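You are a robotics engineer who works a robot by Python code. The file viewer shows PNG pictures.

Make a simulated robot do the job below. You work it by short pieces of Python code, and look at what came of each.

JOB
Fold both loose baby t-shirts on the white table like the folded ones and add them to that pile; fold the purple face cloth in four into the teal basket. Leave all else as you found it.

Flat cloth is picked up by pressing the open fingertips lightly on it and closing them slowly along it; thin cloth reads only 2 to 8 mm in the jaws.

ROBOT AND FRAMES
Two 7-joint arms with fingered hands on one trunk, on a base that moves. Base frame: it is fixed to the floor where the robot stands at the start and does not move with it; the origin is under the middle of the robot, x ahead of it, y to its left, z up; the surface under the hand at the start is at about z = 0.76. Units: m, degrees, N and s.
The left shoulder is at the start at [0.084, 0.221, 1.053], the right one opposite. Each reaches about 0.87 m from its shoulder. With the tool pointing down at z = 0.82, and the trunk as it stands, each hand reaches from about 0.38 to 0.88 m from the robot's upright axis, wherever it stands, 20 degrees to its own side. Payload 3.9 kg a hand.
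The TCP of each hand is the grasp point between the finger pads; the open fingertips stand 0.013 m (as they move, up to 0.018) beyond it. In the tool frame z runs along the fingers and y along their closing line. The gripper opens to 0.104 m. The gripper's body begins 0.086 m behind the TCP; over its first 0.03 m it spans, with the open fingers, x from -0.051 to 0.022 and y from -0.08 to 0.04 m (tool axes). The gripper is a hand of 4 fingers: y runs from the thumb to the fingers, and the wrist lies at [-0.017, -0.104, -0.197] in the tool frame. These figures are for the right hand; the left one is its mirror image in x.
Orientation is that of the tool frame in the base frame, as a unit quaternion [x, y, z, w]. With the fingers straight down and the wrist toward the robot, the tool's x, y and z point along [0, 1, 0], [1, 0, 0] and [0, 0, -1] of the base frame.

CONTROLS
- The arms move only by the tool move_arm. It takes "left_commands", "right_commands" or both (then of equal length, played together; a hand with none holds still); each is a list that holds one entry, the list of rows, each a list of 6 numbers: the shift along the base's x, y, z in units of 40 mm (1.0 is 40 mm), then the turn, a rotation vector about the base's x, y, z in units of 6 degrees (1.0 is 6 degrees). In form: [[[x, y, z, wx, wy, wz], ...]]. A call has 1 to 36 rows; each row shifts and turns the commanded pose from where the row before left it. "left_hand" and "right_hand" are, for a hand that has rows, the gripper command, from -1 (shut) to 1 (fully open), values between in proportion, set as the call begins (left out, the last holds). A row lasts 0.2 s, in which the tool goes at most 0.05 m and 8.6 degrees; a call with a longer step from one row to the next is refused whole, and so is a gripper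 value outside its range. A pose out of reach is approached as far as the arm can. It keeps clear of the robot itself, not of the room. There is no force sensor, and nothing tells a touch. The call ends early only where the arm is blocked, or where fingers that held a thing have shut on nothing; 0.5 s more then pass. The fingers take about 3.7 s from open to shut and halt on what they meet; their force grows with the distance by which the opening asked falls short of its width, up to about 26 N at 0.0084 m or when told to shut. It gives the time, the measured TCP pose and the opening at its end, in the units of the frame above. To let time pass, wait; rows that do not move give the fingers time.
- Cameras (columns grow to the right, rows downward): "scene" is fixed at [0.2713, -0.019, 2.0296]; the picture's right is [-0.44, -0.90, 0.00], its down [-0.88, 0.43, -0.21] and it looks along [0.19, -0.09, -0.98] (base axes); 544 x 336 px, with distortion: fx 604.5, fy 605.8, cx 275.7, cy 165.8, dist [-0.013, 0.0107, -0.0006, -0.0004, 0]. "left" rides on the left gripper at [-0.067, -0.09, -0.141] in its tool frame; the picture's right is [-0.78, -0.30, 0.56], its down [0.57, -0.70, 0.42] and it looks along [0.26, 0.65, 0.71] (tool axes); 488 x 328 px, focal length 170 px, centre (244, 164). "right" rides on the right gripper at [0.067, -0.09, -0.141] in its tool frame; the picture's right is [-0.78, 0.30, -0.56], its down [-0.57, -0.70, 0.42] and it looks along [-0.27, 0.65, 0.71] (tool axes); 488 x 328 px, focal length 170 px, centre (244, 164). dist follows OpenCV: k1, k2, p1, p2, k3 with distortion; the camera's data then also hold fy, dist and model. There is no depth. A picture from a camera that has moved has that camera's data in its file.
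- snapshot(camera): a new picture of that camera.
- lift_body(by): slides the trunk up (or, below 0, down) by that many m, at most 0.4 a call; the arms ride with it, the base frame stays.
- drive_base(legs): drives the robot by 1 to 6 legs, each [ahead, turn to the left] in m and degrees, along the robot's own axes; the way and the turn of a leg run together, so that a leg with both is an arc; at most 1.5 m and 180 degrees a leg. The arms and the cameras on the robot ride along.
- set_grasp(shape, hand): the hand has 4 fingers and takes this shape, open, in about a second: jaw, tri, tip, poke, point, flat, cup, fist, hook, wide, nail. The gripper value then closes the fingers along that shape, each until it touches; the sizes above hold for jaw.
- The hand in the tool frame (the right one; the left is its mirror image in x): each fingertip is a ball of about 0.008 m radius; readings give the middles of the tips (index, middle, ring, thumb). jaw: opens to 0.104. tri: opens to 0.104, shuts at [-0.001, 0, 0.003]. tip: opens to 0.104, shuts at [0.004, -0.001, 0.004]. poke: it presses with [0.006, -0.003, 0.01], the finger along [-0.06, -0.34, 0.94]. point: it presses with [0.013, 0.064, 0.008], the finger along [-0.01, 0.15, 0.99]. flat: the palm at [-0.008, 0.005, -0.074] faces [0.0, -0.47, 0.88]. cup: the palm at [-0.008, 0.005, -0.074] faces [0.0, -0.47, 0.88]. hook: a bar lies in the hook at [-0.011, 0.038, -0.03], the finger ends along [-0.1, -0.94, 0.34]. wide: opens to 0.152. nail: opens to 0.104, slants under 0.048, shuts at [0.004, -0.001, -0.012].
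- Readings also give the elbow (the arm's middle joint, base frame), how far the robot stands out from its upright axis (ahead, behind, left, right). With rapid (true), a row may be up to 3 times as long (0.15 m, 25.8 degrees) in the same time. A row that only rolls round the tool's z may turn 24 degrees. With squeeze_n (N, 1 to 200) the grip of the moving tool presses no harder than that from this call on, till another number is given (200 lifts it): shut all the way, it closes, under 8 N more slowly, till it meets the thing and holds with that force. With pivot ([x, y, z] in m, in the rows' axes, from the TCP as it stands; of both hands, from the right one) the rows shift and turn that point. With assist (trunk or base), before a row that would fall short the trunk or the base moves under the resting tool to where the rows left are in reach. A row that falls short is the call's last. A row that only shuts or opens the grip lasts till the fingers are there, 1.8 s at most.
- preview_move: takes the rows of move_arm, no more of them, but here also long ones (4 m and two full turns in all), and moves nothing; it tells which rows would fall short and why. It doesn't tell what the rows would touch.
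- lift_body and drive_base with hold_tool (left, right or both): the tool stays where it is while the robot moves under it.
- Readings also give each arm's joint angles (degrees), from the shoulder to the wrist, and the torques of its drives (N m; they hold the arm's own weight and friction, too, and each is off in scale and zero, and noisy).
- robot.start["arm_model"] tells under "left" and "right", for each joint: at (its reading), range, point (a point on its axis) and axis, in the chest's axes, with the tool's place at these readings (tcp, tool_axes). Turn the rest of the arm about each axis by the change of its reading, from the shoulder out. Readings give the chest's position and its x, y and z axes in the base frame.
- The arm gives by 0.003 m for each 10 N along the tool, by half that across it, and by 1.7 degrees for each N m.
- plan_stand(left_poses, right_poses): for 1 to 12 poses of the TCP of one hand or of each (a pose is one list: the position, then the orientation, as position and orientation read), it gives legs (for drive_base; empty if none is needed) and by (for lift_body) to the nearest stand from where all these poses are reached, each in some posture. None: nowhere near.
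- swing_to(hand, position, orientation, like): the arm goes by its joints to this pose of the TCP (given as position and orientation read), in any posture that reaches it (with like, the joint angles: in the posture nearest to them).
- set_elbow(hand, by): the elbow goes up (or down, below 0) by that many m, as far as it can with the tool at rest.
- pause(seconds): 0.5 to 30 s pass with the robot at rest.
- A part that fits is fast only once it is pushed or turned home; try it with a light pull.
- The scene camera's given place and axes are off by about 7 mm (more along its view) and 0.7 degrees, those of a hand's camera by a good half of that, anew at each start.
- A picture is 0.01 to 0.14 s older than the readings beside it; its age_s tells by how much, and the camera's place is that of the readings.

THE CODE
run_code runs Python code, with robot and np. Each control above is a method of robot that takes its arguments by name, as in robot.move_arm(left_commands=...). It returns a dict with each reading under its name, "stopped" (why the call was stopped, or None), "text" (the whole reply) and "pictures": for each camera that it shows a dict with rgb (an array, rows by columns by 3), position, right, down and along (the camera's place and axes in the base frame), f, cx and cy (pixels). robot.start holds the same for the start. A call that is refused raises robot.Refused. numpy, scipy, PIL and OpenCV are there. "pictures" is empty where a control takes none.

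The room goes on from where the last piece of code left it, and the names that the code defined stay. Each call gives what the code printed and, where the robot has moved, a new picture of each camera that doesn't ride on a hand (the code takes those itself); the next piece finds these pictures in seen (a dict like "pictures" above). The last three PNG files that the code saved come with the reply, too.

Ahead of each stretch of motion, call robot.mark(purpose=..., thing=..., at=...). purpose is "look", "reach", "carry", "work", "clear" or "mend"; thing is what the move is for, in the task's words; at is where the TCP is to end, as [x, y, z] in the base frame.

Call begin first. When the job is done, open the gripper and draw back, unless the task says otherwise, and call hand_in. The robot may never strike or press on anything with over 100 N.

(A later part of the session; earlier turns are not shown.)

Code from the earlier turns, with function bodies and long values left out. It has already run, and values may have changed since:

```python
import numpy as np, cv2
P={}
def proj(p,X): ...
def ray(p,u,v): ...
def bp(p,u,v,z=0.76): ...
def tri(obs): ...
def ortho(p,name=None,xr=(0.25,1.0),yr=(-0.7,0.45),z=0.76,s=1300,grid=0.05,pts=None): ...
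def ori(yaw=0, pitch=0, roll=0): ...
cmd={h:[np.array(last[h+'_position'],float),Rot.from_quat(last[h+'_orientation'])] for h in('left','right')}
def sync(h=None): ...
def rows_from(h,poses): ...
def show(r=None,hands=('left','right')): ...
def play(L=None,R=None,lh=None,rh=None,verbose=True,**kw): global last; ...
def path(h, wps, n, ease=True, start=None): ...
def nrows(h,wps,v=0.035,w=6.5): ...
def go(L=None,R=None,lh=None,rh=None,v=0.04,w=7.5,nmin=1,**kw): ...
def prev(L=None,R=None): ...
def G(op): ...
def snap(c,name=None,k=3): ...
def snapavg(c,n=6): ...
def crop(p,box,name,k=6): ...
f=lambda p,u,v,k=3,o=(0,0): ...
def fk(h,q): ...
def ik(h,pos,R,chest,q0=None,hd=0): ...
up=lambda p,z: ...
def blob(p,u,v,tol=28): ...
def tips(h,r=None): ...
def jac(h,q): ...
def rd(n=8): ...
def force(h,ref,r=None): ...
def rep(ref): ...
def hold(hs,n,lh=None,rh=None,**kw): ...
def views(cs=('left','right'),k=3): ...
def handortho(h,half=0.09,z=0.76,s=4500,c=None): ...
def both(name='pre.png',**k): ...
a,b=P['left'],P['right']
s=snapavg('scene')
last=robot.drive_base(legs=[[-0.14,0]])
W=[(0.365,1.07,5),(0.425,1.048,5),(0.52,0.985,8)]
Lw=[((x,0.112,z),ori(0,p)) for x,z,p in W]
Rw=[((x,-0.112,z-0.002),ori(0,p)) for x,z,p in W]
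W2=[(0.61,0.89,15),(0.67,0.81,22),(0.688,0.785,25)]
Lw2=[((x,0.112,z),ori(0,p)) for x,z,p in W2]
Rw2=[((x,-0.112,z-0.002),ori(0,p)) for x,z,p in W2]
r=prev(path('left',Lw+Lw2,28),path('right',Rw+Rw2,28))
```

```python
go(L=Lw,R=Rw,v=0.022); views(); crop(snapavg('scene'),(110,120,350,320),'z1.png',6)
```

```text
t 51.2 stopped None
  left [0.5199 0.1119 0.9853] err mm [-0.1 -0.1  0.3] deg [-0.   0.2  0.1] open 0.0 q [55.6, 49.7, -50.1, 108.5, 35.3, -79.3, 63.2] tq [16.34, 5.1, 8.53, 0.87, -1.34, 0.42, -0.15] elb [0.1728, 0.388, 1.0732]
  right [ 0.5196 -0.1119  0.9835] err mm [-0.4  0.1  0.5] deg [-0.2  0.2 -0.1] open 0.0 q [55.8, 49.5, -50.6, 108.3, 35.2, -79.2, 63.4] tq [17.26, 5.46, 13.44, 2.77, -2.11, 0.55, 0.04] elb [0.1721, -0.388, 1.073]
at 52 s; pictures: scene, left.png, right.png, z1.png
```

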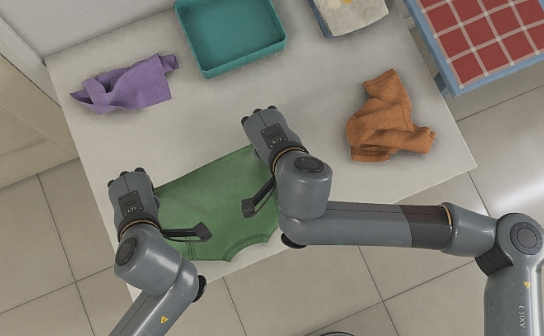

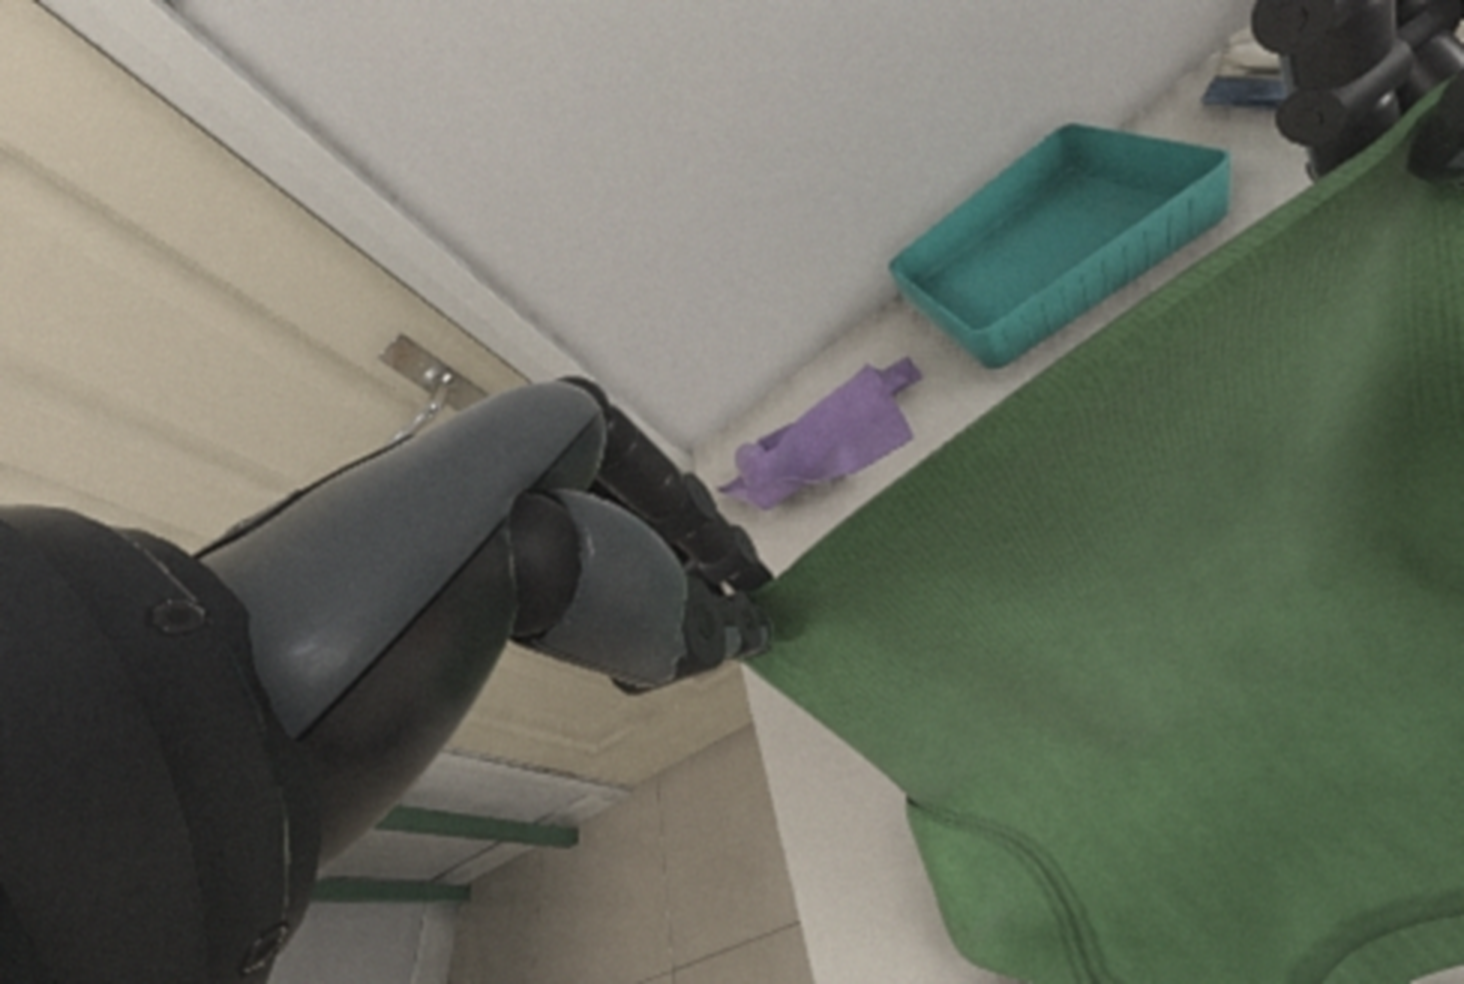

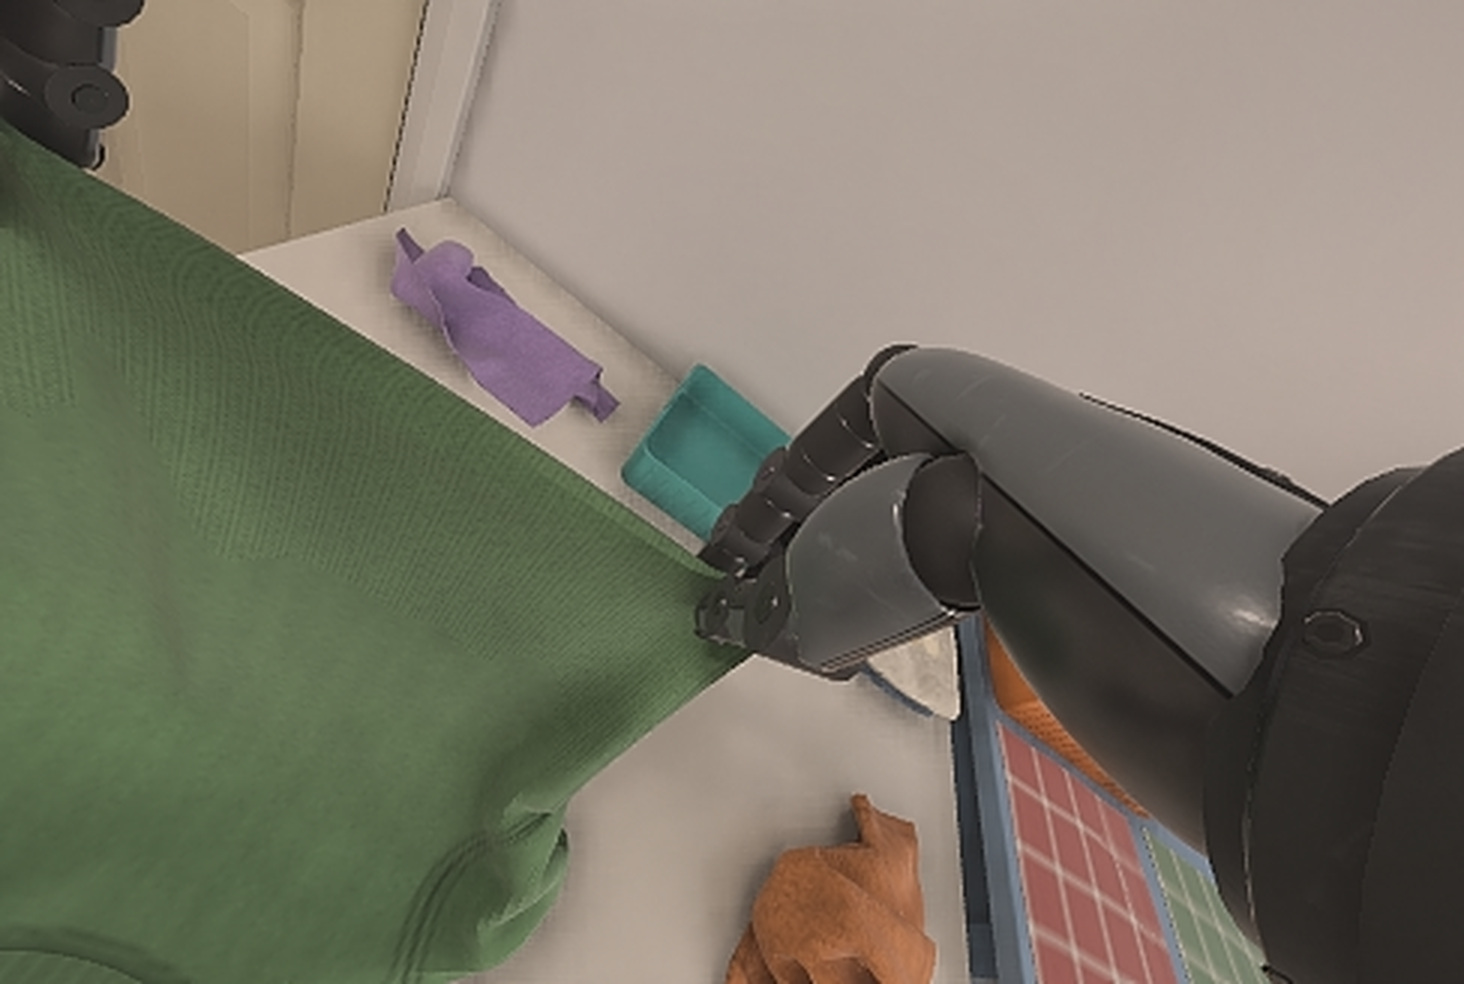

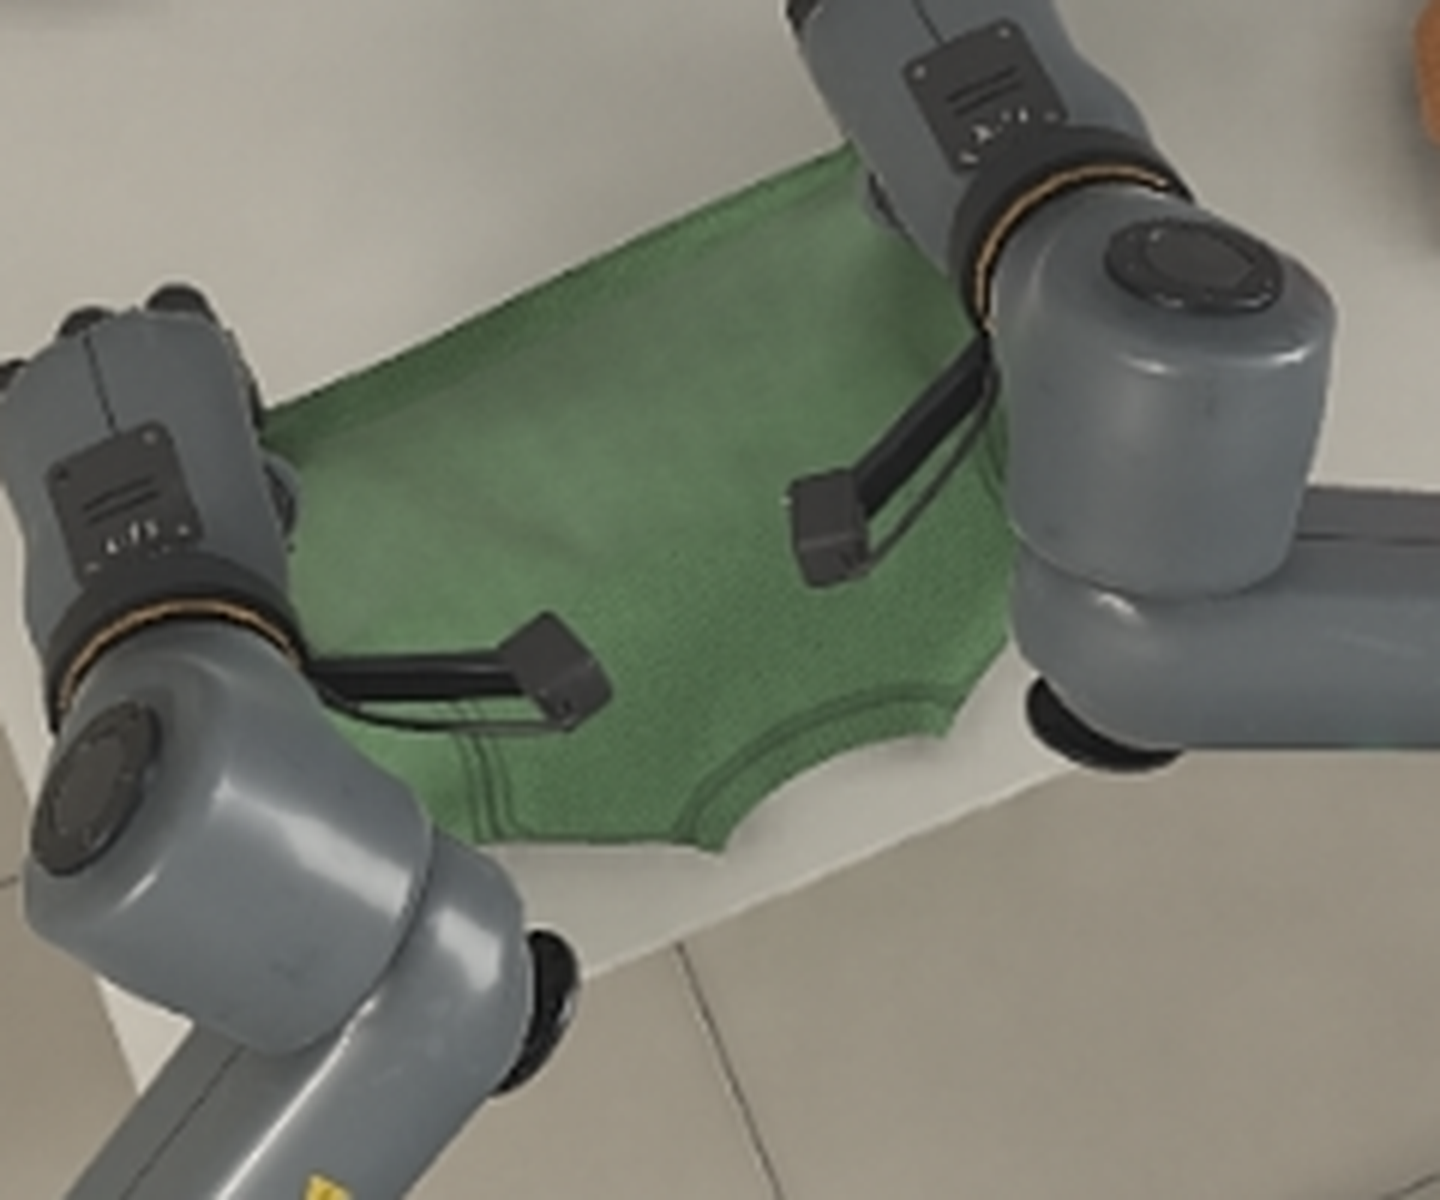

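```python
W2=[(0.605,0.895,15),(0.67,0.812,22),(0.690,0.786,25)]
Lw2=[((x,0.112,z),ori(0,p)) for x,z,p in W2]; Rw2=[((x,-0.112,z-0.002),ori(0,p)) for x,z,p in W2]
go(L=Lw2,R=Rw2,v=0.024)
robot.mark(purpose='clear',thing='green t-shirt',at=[0.66,0.2,0.88])
hold('lr',1,G(0.035),G(0.035))
go(L=[((0.692,0.118,0.82),ori(0,25)),((0.62,0.27,0.89),ori(-15,15))],R=[((0.692,-0.118,0.82),ori(0,25)),((0.62,-0.25,0.89),ori(15,15))])
s=snapavg('scene'); ortho(s,'o_s.png',xr=(0.3,0.78),yr=(-0.27,0.27),s=2400,z=0.763); views()
```

```text
t 54.8 stopped None
  left [0.6893 0.1122 0.786 ] err mm [-0.7  0.2  0. ] deg [ 0.1  0.  -0.2] open 0.0 q [55.1, 18.6, -62.3, 38.6, -6.0, -26.7, 82.1] tq [19.31, 3.59, 4.54, 1.48, -0.78, 0.23, -0.01] elb [0.1959, 0.2472, 1.003]
  right [ 0.6892 -0.1115  0.7841] err mm [-0.8  0.5  0.1] deg [0.1 0.1 0.1] open 0.0 q [55.3, 17.8, -62.2, 37.4, -6.1, -26.1, 82.2] tq [21.33, 4.5, 7.45, 3.62, -1.0, 0.27, 0.03] elb [0.1951, -0.244, 1.0029]
t 56.0 stopped None
  left [0.6895 0.1119 0.7861] err mm [-0.5 -0.1  0.1] deg [ 0.1 -0.1 -0.1] open 0.0353 q [55.1, 18.6, -62.3, 38.6, -6.1, -26.6, 82.2] tq [19.19, 4.6, 4.26, 1.8, -0.65, 0.09, -0.06] elb [0.1959, 0.2472, 1.003]
  right [ 0.6895 -0.112   0.7843] err mm [-0.5  0.   0.3] deg [0.1 0.1 0.1] open 0.0353 q [55.3, 17.8, -62.2, 37.4, -6.3, -26.1, 82.3] tq [21.05, 4.3, 6.89, 3.54, -0.92, 0.26, 0.03] elb [0.1951, -0.244, 1.0029]
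t 58.1 stopped None
  left [0.6186 0.2699 0.8903] err mm [-1.4 -0.1  0.3] deg [-0.1  0.  -0.1] open 0.0353 q [57.5, 62.5, -67.0, 82.7, 55.2, -28.7, 34.9] tq [17.67, 8.3, 8.37, -0.68, -0.86, 0.65, -0.09] elb [0.1451, 0.4301, 1.1081]
  right [ 0.6189 -0.25    0.891 ] err mm [-1.1  0.   1. ] deg [ 0.1 -0.1 -0.2] open 0.0349 q [57.5, 60.6, -66.9, 83.3, 50.7, -30.0, 39.2] tq [18.92, 7.37, 13.88, 0.85, -1.39, 0.89, 0.06] elb [0.1489, -0.4251, 1.103]
at 58 s; pictures: scene, o_s.png, left.png, right.png
```

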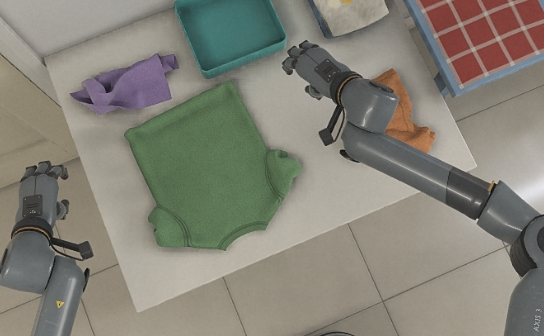

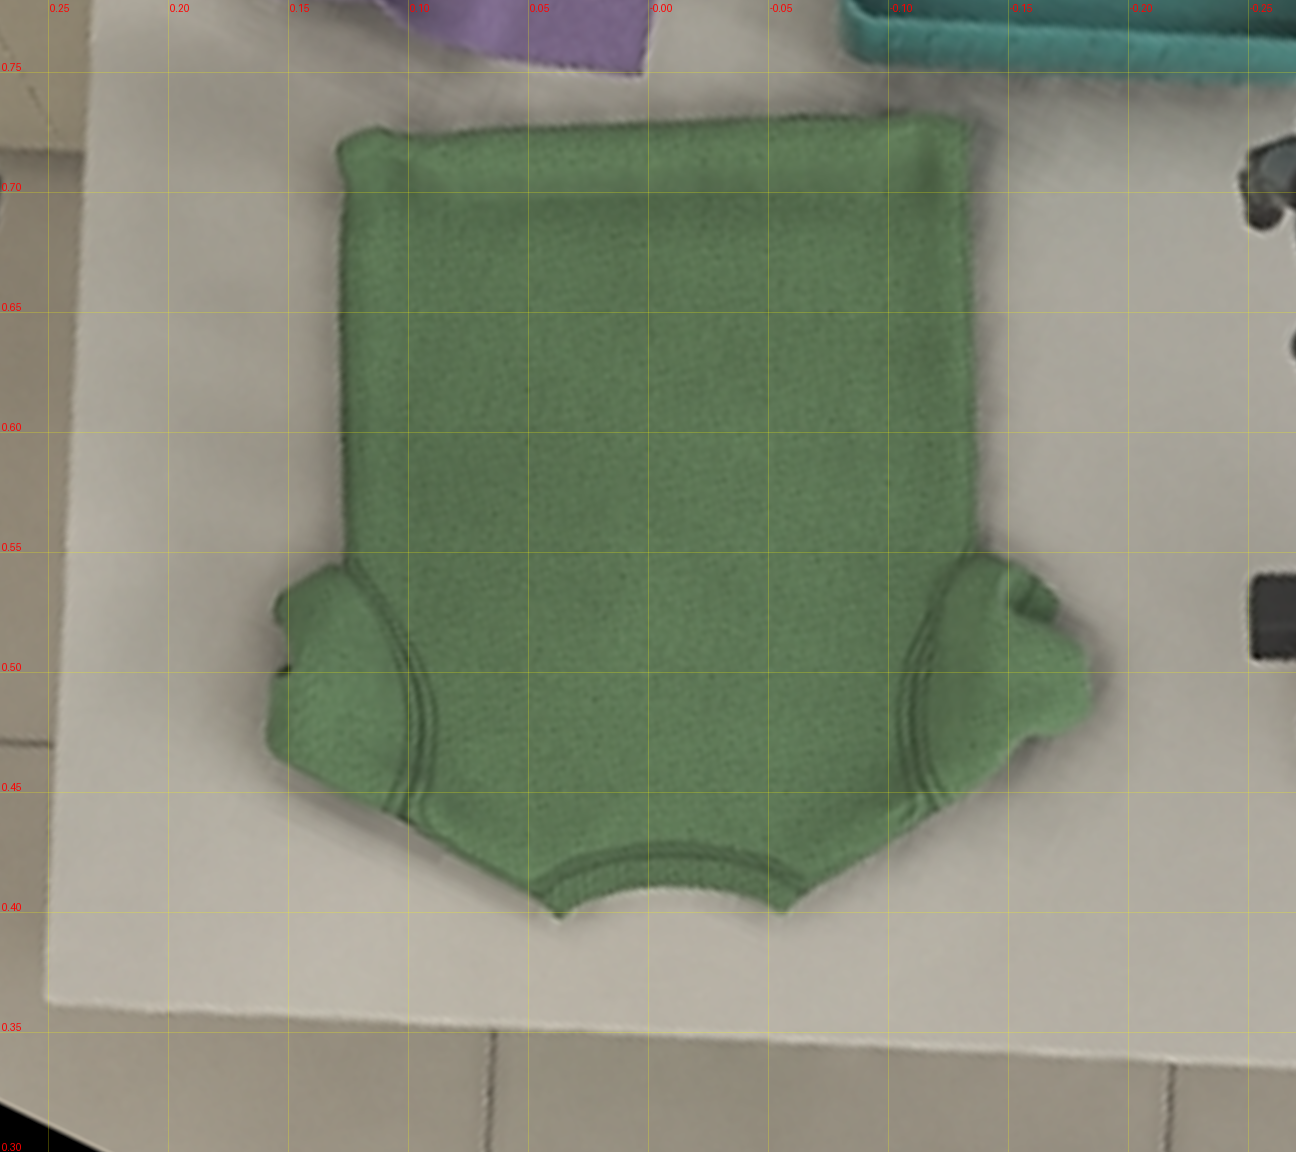

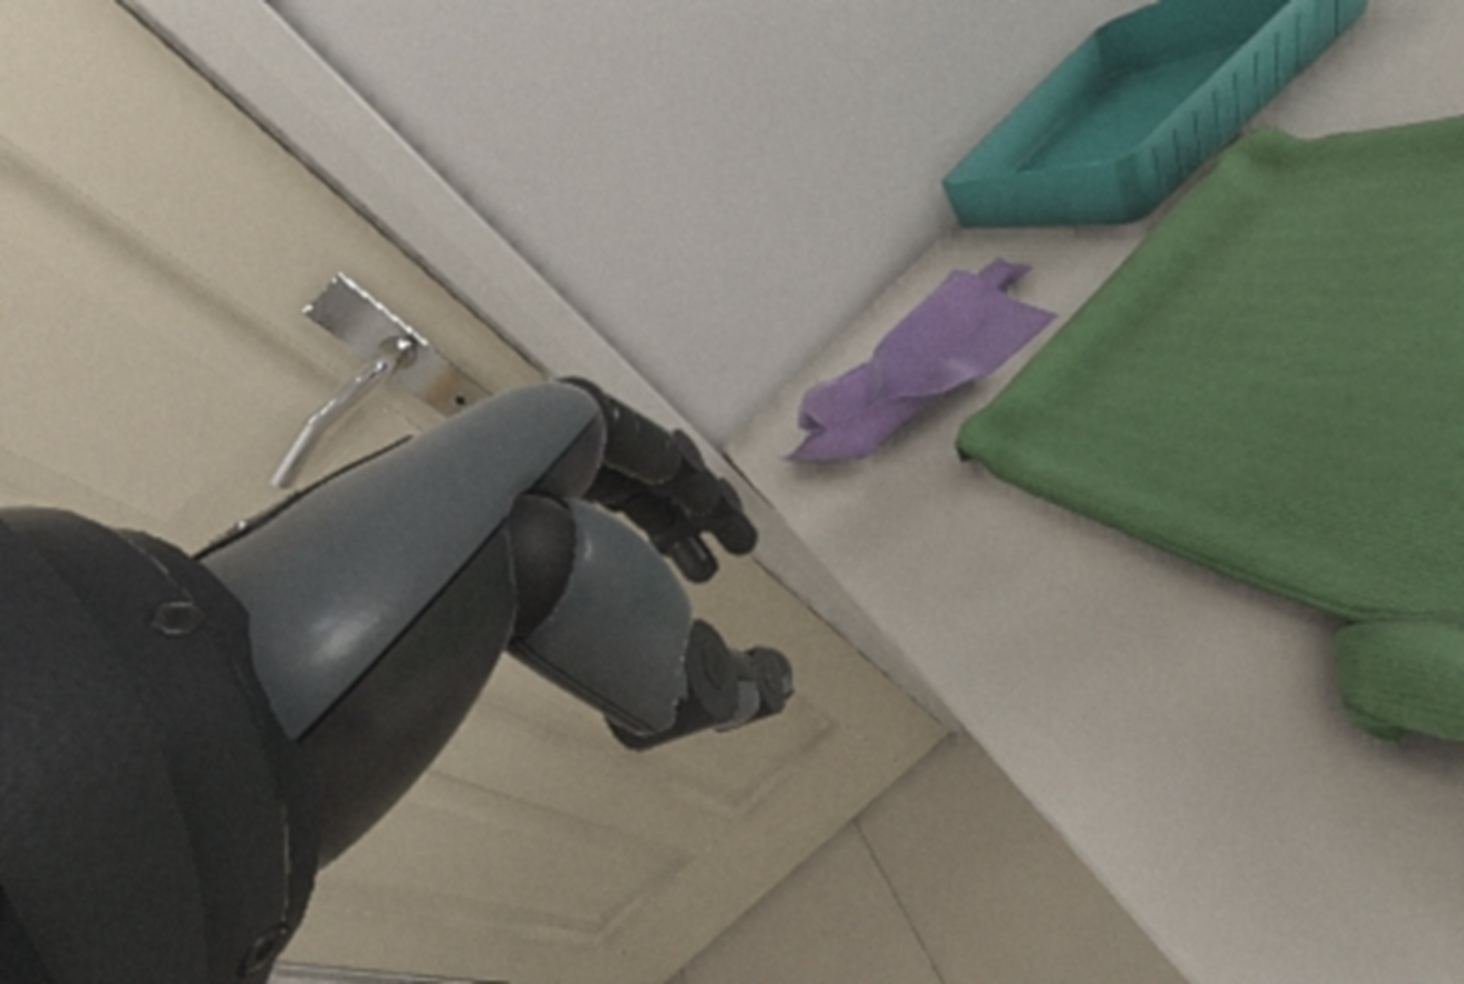

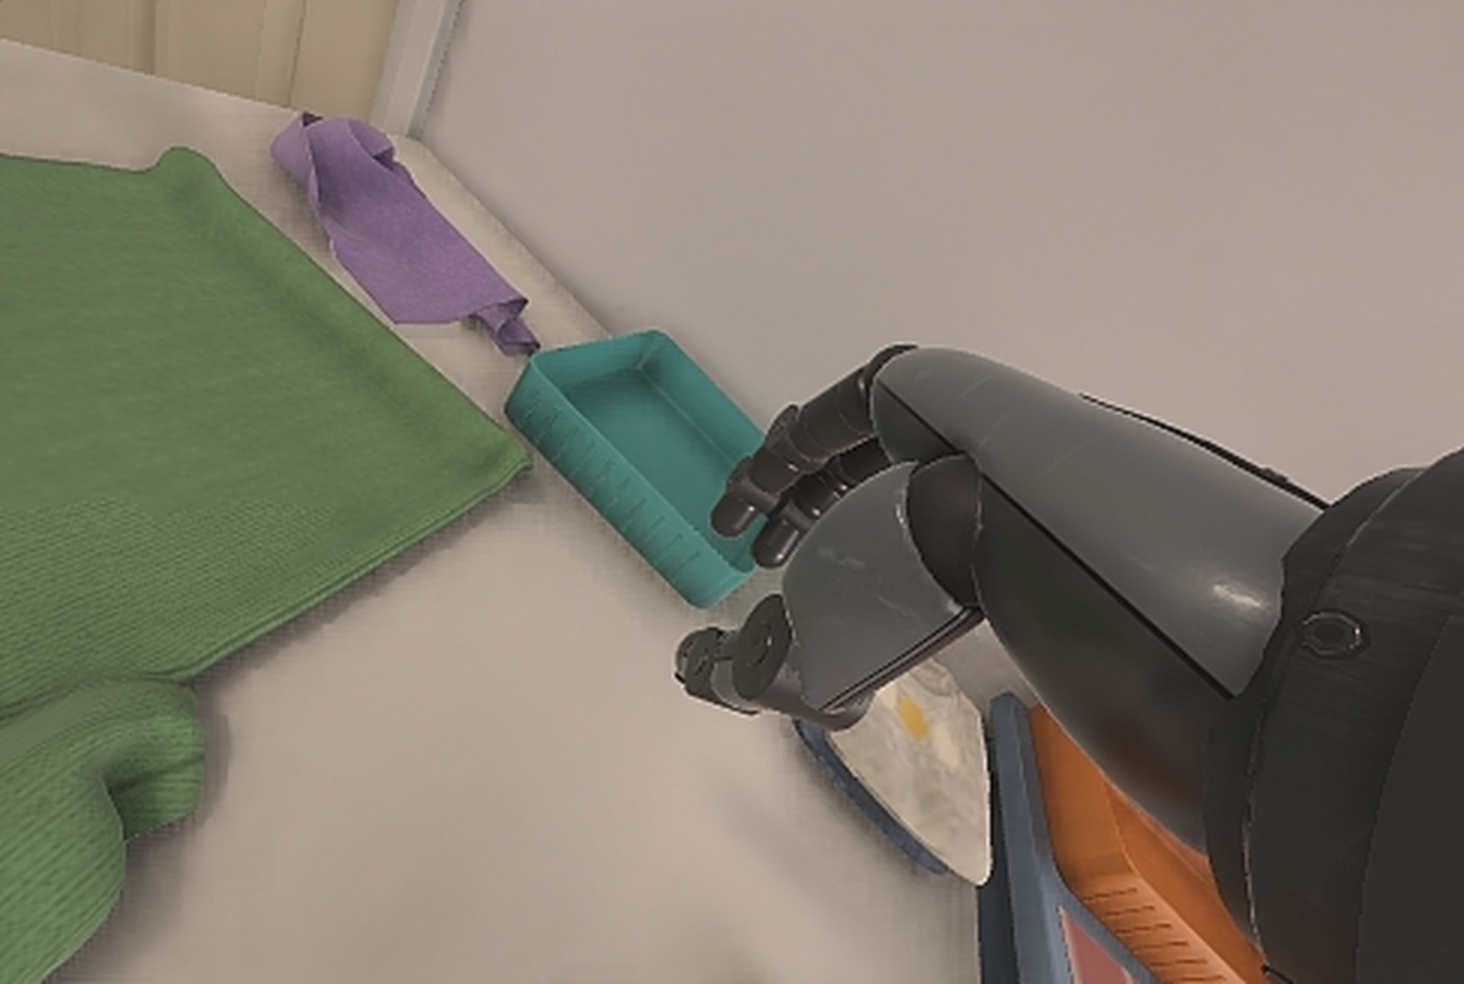

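```python
def touch(targets,z0,step=0.003,want=0.0018,zmin=0.760,v=0.012):
    # targets: {hand:(xy,Rot)}; goes down to z0[hand], then on until the hand lags by about `want`
    z=dict(z0)
    for i in range(5):
        a={('L' if h=='left' else 'R'):[(up(targets[h][0],z[h]),targets[h][1])] for h in targets}
        go(**a,v=v,verbose=False)
        e={h:last[h+'_position'][2]-cmd[h][0][2] for h in targets}
        print('touch',{h:(round(z[h],4),round(e[h]*1000,1)) for h in targets})
        todo=[h for h in targets if e[h]<want*0.7 and z[h]-step>=zmin]
        if not todo: break
        for h in todo: z[h]-=step if e[h]<0.0008 else 0.0015
    return z
robot.mark(purpose='mend',thing='green t-shirt (roll the hem out)',at=[0.395,-0.008,0.769])
go(R=[((0.50,-0.08,0.85),ori(65,3)),((0.447,-0.008,0.80),ori(85))],rh=G(0.08))
z=touch({'right':((0.447,-0.008),ori(85))},{'right':0.769})
go(R=[((0.392,-0.008,z['right']),ori(85))],v=0.012)
s=snapavg('scene'); ortho(s,'o_s.png',xr=(0.3,0.78),yr=(-0.27,0.27),s=2400,z=0.763); views()
```

```text
t 61.0 stopped None
  right [ 0.4458 -0.0078  0.7997] err mm [-1.2  0.2 -0.3] deg [-0.2 -0.1 -0. ] open 0.0812 q [65.3, 42.4, -73.1, 87.5, 98.2, -48.3, -37.4] tq [18.98, 4.91, 13.82, 1.96, -0.46, 0.79, 0.03] elb [0.2031, -0.3451, 1.0871]
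touch {'right': (0.769, np.float64(1.8))}
t 63.6 stopped None
  right [ 0.3919 -0.0076  0.7707] err mm [-0.1  0.4  1.7] deg [-0.  -0.2 -0.2] open 0.0812 q [61.3, 47.4, -77.5, 99.8, 89.6, -41.5, -28.7] tq [15.36, 4.18, 11.15, 2.56, -0.25, 0.23, 0.0] elb [0.1849, -0.3711, 1.0781]
at 64 s; pictures: scene, o_s.png, left.png, right.png
```

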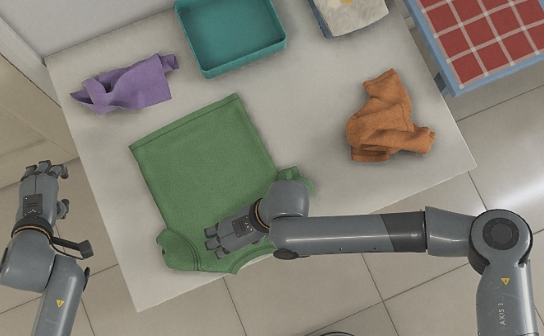

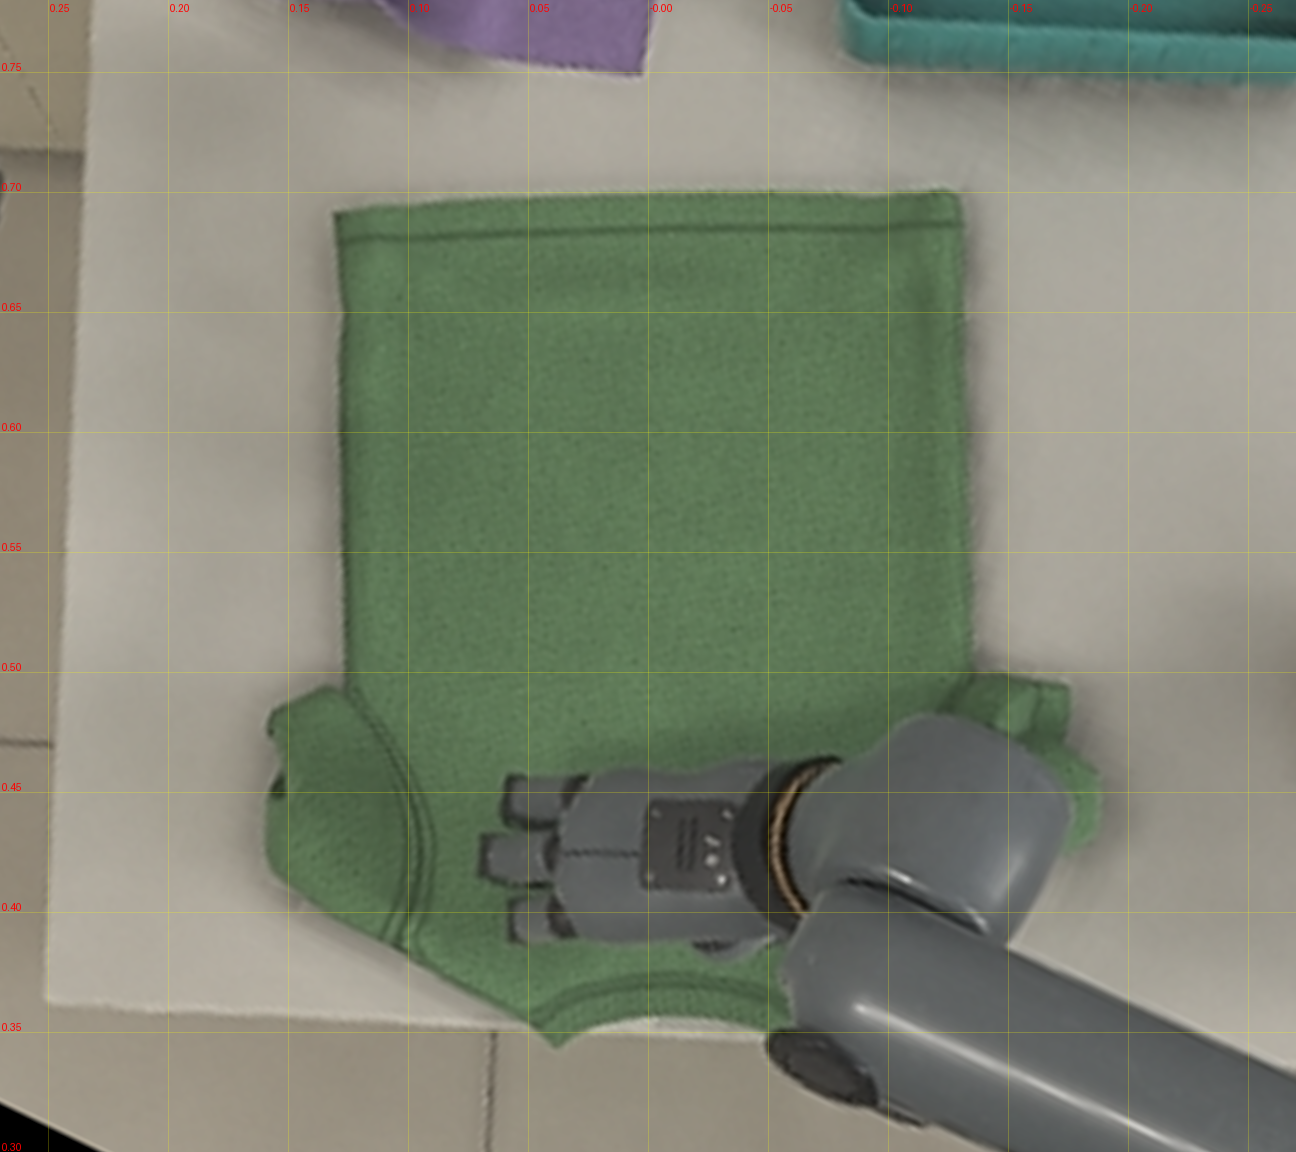

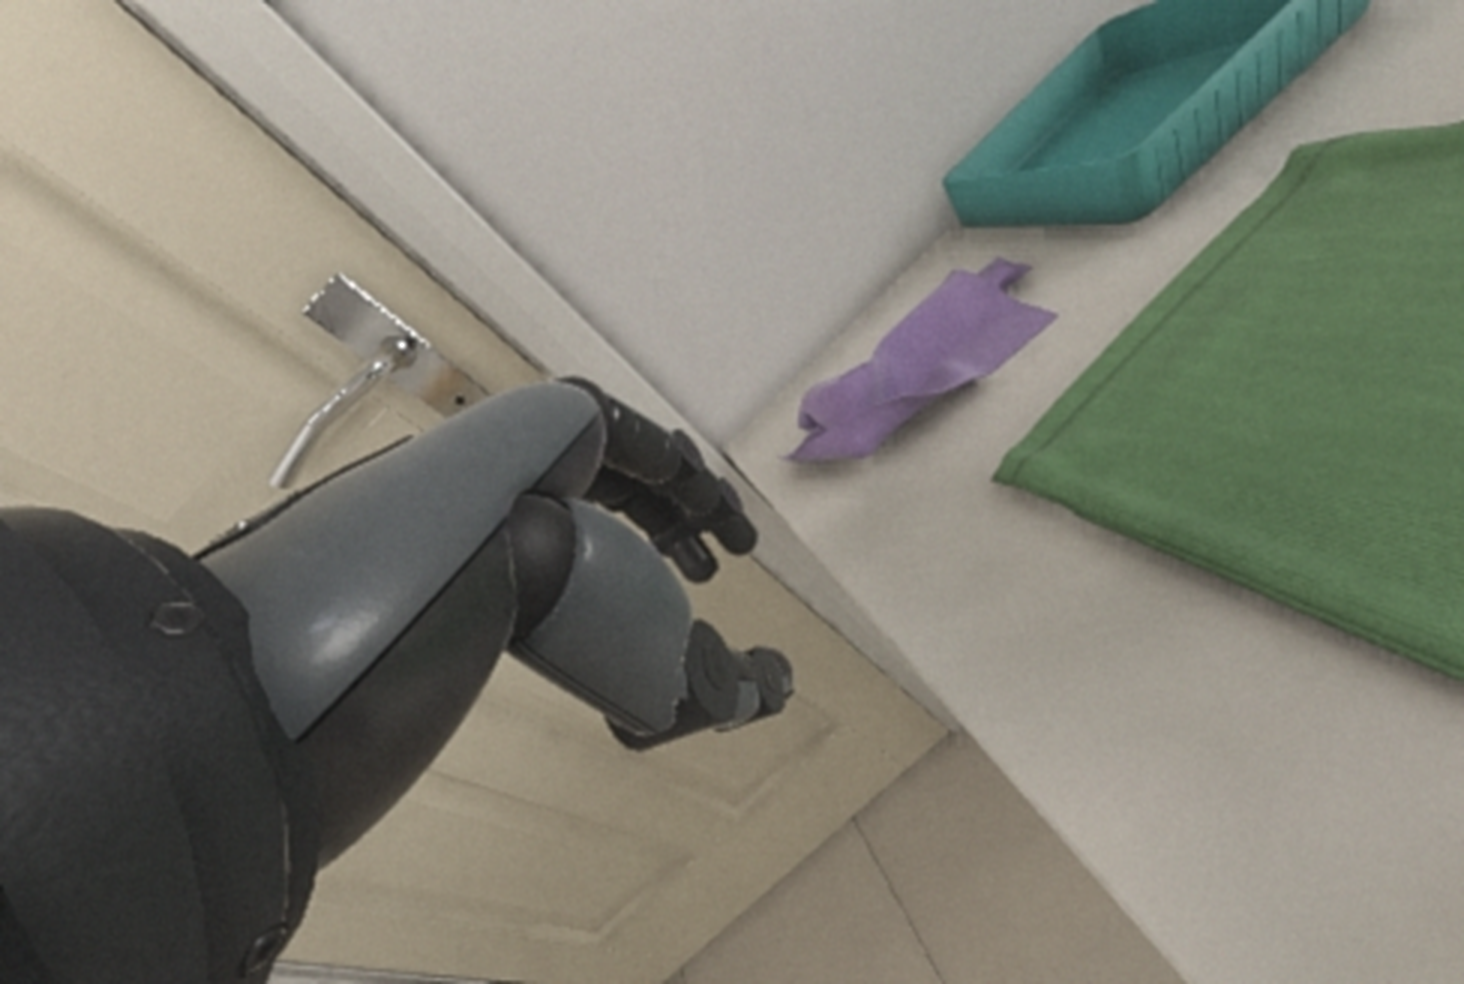

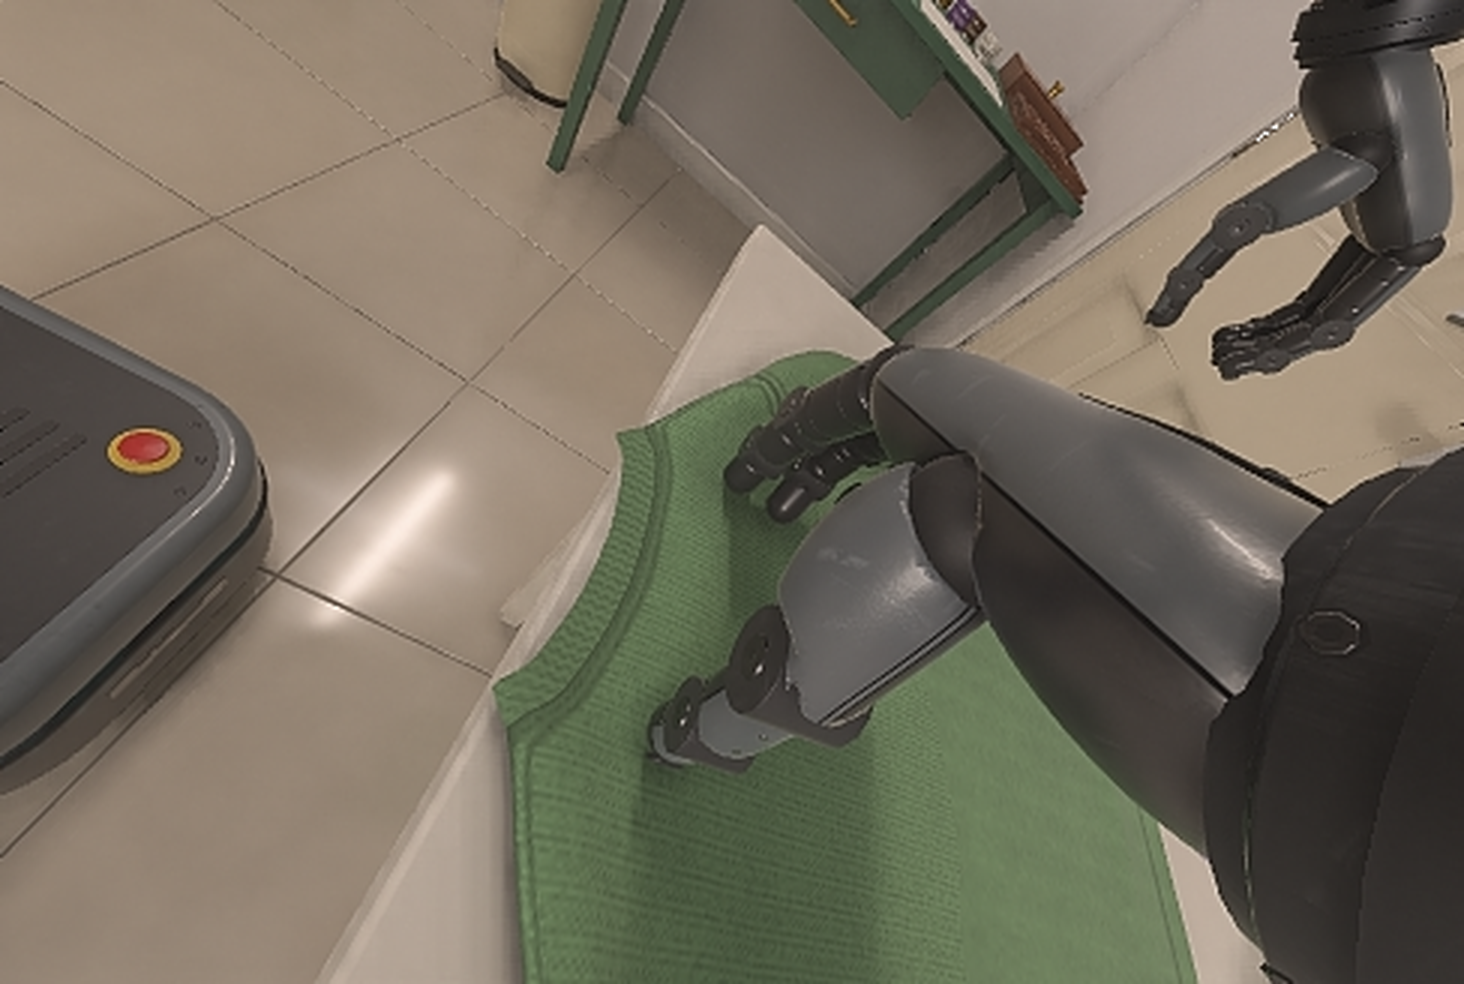

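```python
tests=[('Lhem','left',(0.678,-0.118,0.772),ori(-75)),('Lhem drag','left',(0.678,-0.20,0.775),ori(-72)),('Lhem end','left',(0.678,-0.115,0.785),ori(-80,35)),
('Rsl','right',(0.47,-0.165,0.772),ori(105)),('Rsl drag','right',(0.47,-0.25,0.79),ori(105)),('Rsl end','right',(0.47,-0.05,0.79),ori(75,-20)),
('Rhem','right',(0.675,0.03,0.772),ori(78)),('Rhem end','right',(0.675,-0.06,0.785),ori(85,35)),('Lsl','left',(0.46,0.10,0.772),ori(-115)),('Lsl end','left',(0.46,-0.13,0.79),ori(-70,-20)),
('collar R','right',(0.37,-0.09,0.772),ori(0)),('collar R2','right',(0.38,-0.15,0.772),ori(60)),('collar L2','left',(0.38,-0.03,0.772),ori(-60))]
for bx,hd,dz in [(0.03,0,0.1),(0.07,0,0.1),(0.05,-8,0.1),(0.03,-10,0.1)]:
    print('base',bx,hd,'trunk',dz,[(n,round(ik(h,p,R,np.array([bx,0,1.0475+dz]),hd=hd)[1])) for n,h,p,R in tests])
```

```text
base 0.03 0 trunk 0.1 [('Lhem', 0), ('Lhem drag', 9), ('Lhem end', 0), ('Rsl', 0), ('Rsl drag', 0), ('Rsl end', 0), ('Rhem', 0), ('Rhem end', 0), ('Lsl', 0), ('Lsl end', 0), ('collar R', 0), ('collar R2', 0), ('collar L2', 0)]
base 0.07 0 trunk 0.1 [('Lhem', 0), ('Lhem drag', 0), ('Lhem end', 0), ('Rsl', 0), ('Rsl drag', 0), ('Rsl end', 0), ('Rhem', 0), ('Rhem end', 0), ('Lsl', 0), ('Lsl end', 0), ('collar R', 0), ('collar R2', 8), ('collar L2', 0)]
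base 0.05 -8 trunk 0.1 [('Lhem', 0), ('Lhem drag', 0), ('Lhem end', 0), ('Rsl', 0), ('Rsl drag', 0), ('Rsl end', 0), ('Rhem', 0), ('Rhem end', 0), ('Lsl', 0), ('Lsl end', 0), ('collar R', 0), ('collar R2', 0), ('collar L2', 0)]
base 0.03 -10 trunk 0.1 [('Lhem', 0), ('Lhem drag', 0), ('Lhem end', 0), ('Rsl', 0), ('Rsl drag', 0), ('Rsl end', 0), ('Rhem', 0), ('Rhem end', 10), ('Lsl', 0), ('Lsl end', 0), ('collar R', 0), ('collar R2', 0), ('collar L2', 0)]
at 64 s; pictures: none, as the robot has not moved
```

```python
robot.mark(purpose='reach',thing='green t-shirt (right sleeve and hem corner)',at=[0.678,-0.118,0.772])
go(L=[((0.55,0.16,0.88),ori(-40,8)),((0.48,0.04,0.86),ori(-65))],R=[((0.39,-0.012,0.80),ori(86)),((0.36,-0.10,0.85),ori(97)),((0.31,-0.20,0.86),ori(103))],lh=G(0.028),rh=G(0.04))
s=snapavg('scene'); ortho(s,'o_s.png',xr=(0.3,0.78),yr=(-0.27,0.27),s=2400,z=0.763); views()
```

```text
t 65.9 stopped None
  left [0.4787 0.0393 0.8604] err mm [-1.3 -0.7  0.4] deg [ 0.2  0.2 -0. ] open 0.0281 q [69.1, 51.3, -73.8, 95.2, 88.8, -44.5, -10.4] tq [17.4, 5.23, 8.79, -0.48, -0.59, 0.58, -0.11] elb [0.1942, 0.3751, 1.122]
  right [ 0.3087 -0.2     0.8606] err mm [-1.3  0.   0.6] deg [ 0.4 -0.1 -0. ] open 0.0403 q [53.0, 83.5, -61.6, 118.8, 121.2, -60.3, -68.3] tq [13.45, 6.99, 12.51, 0.19, -0.04, 0.24, 0.04] elb [0.0691, -0.486, 1.1608]
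at 66 s; pictures: scene, o_s.png, left.png, right.png
```

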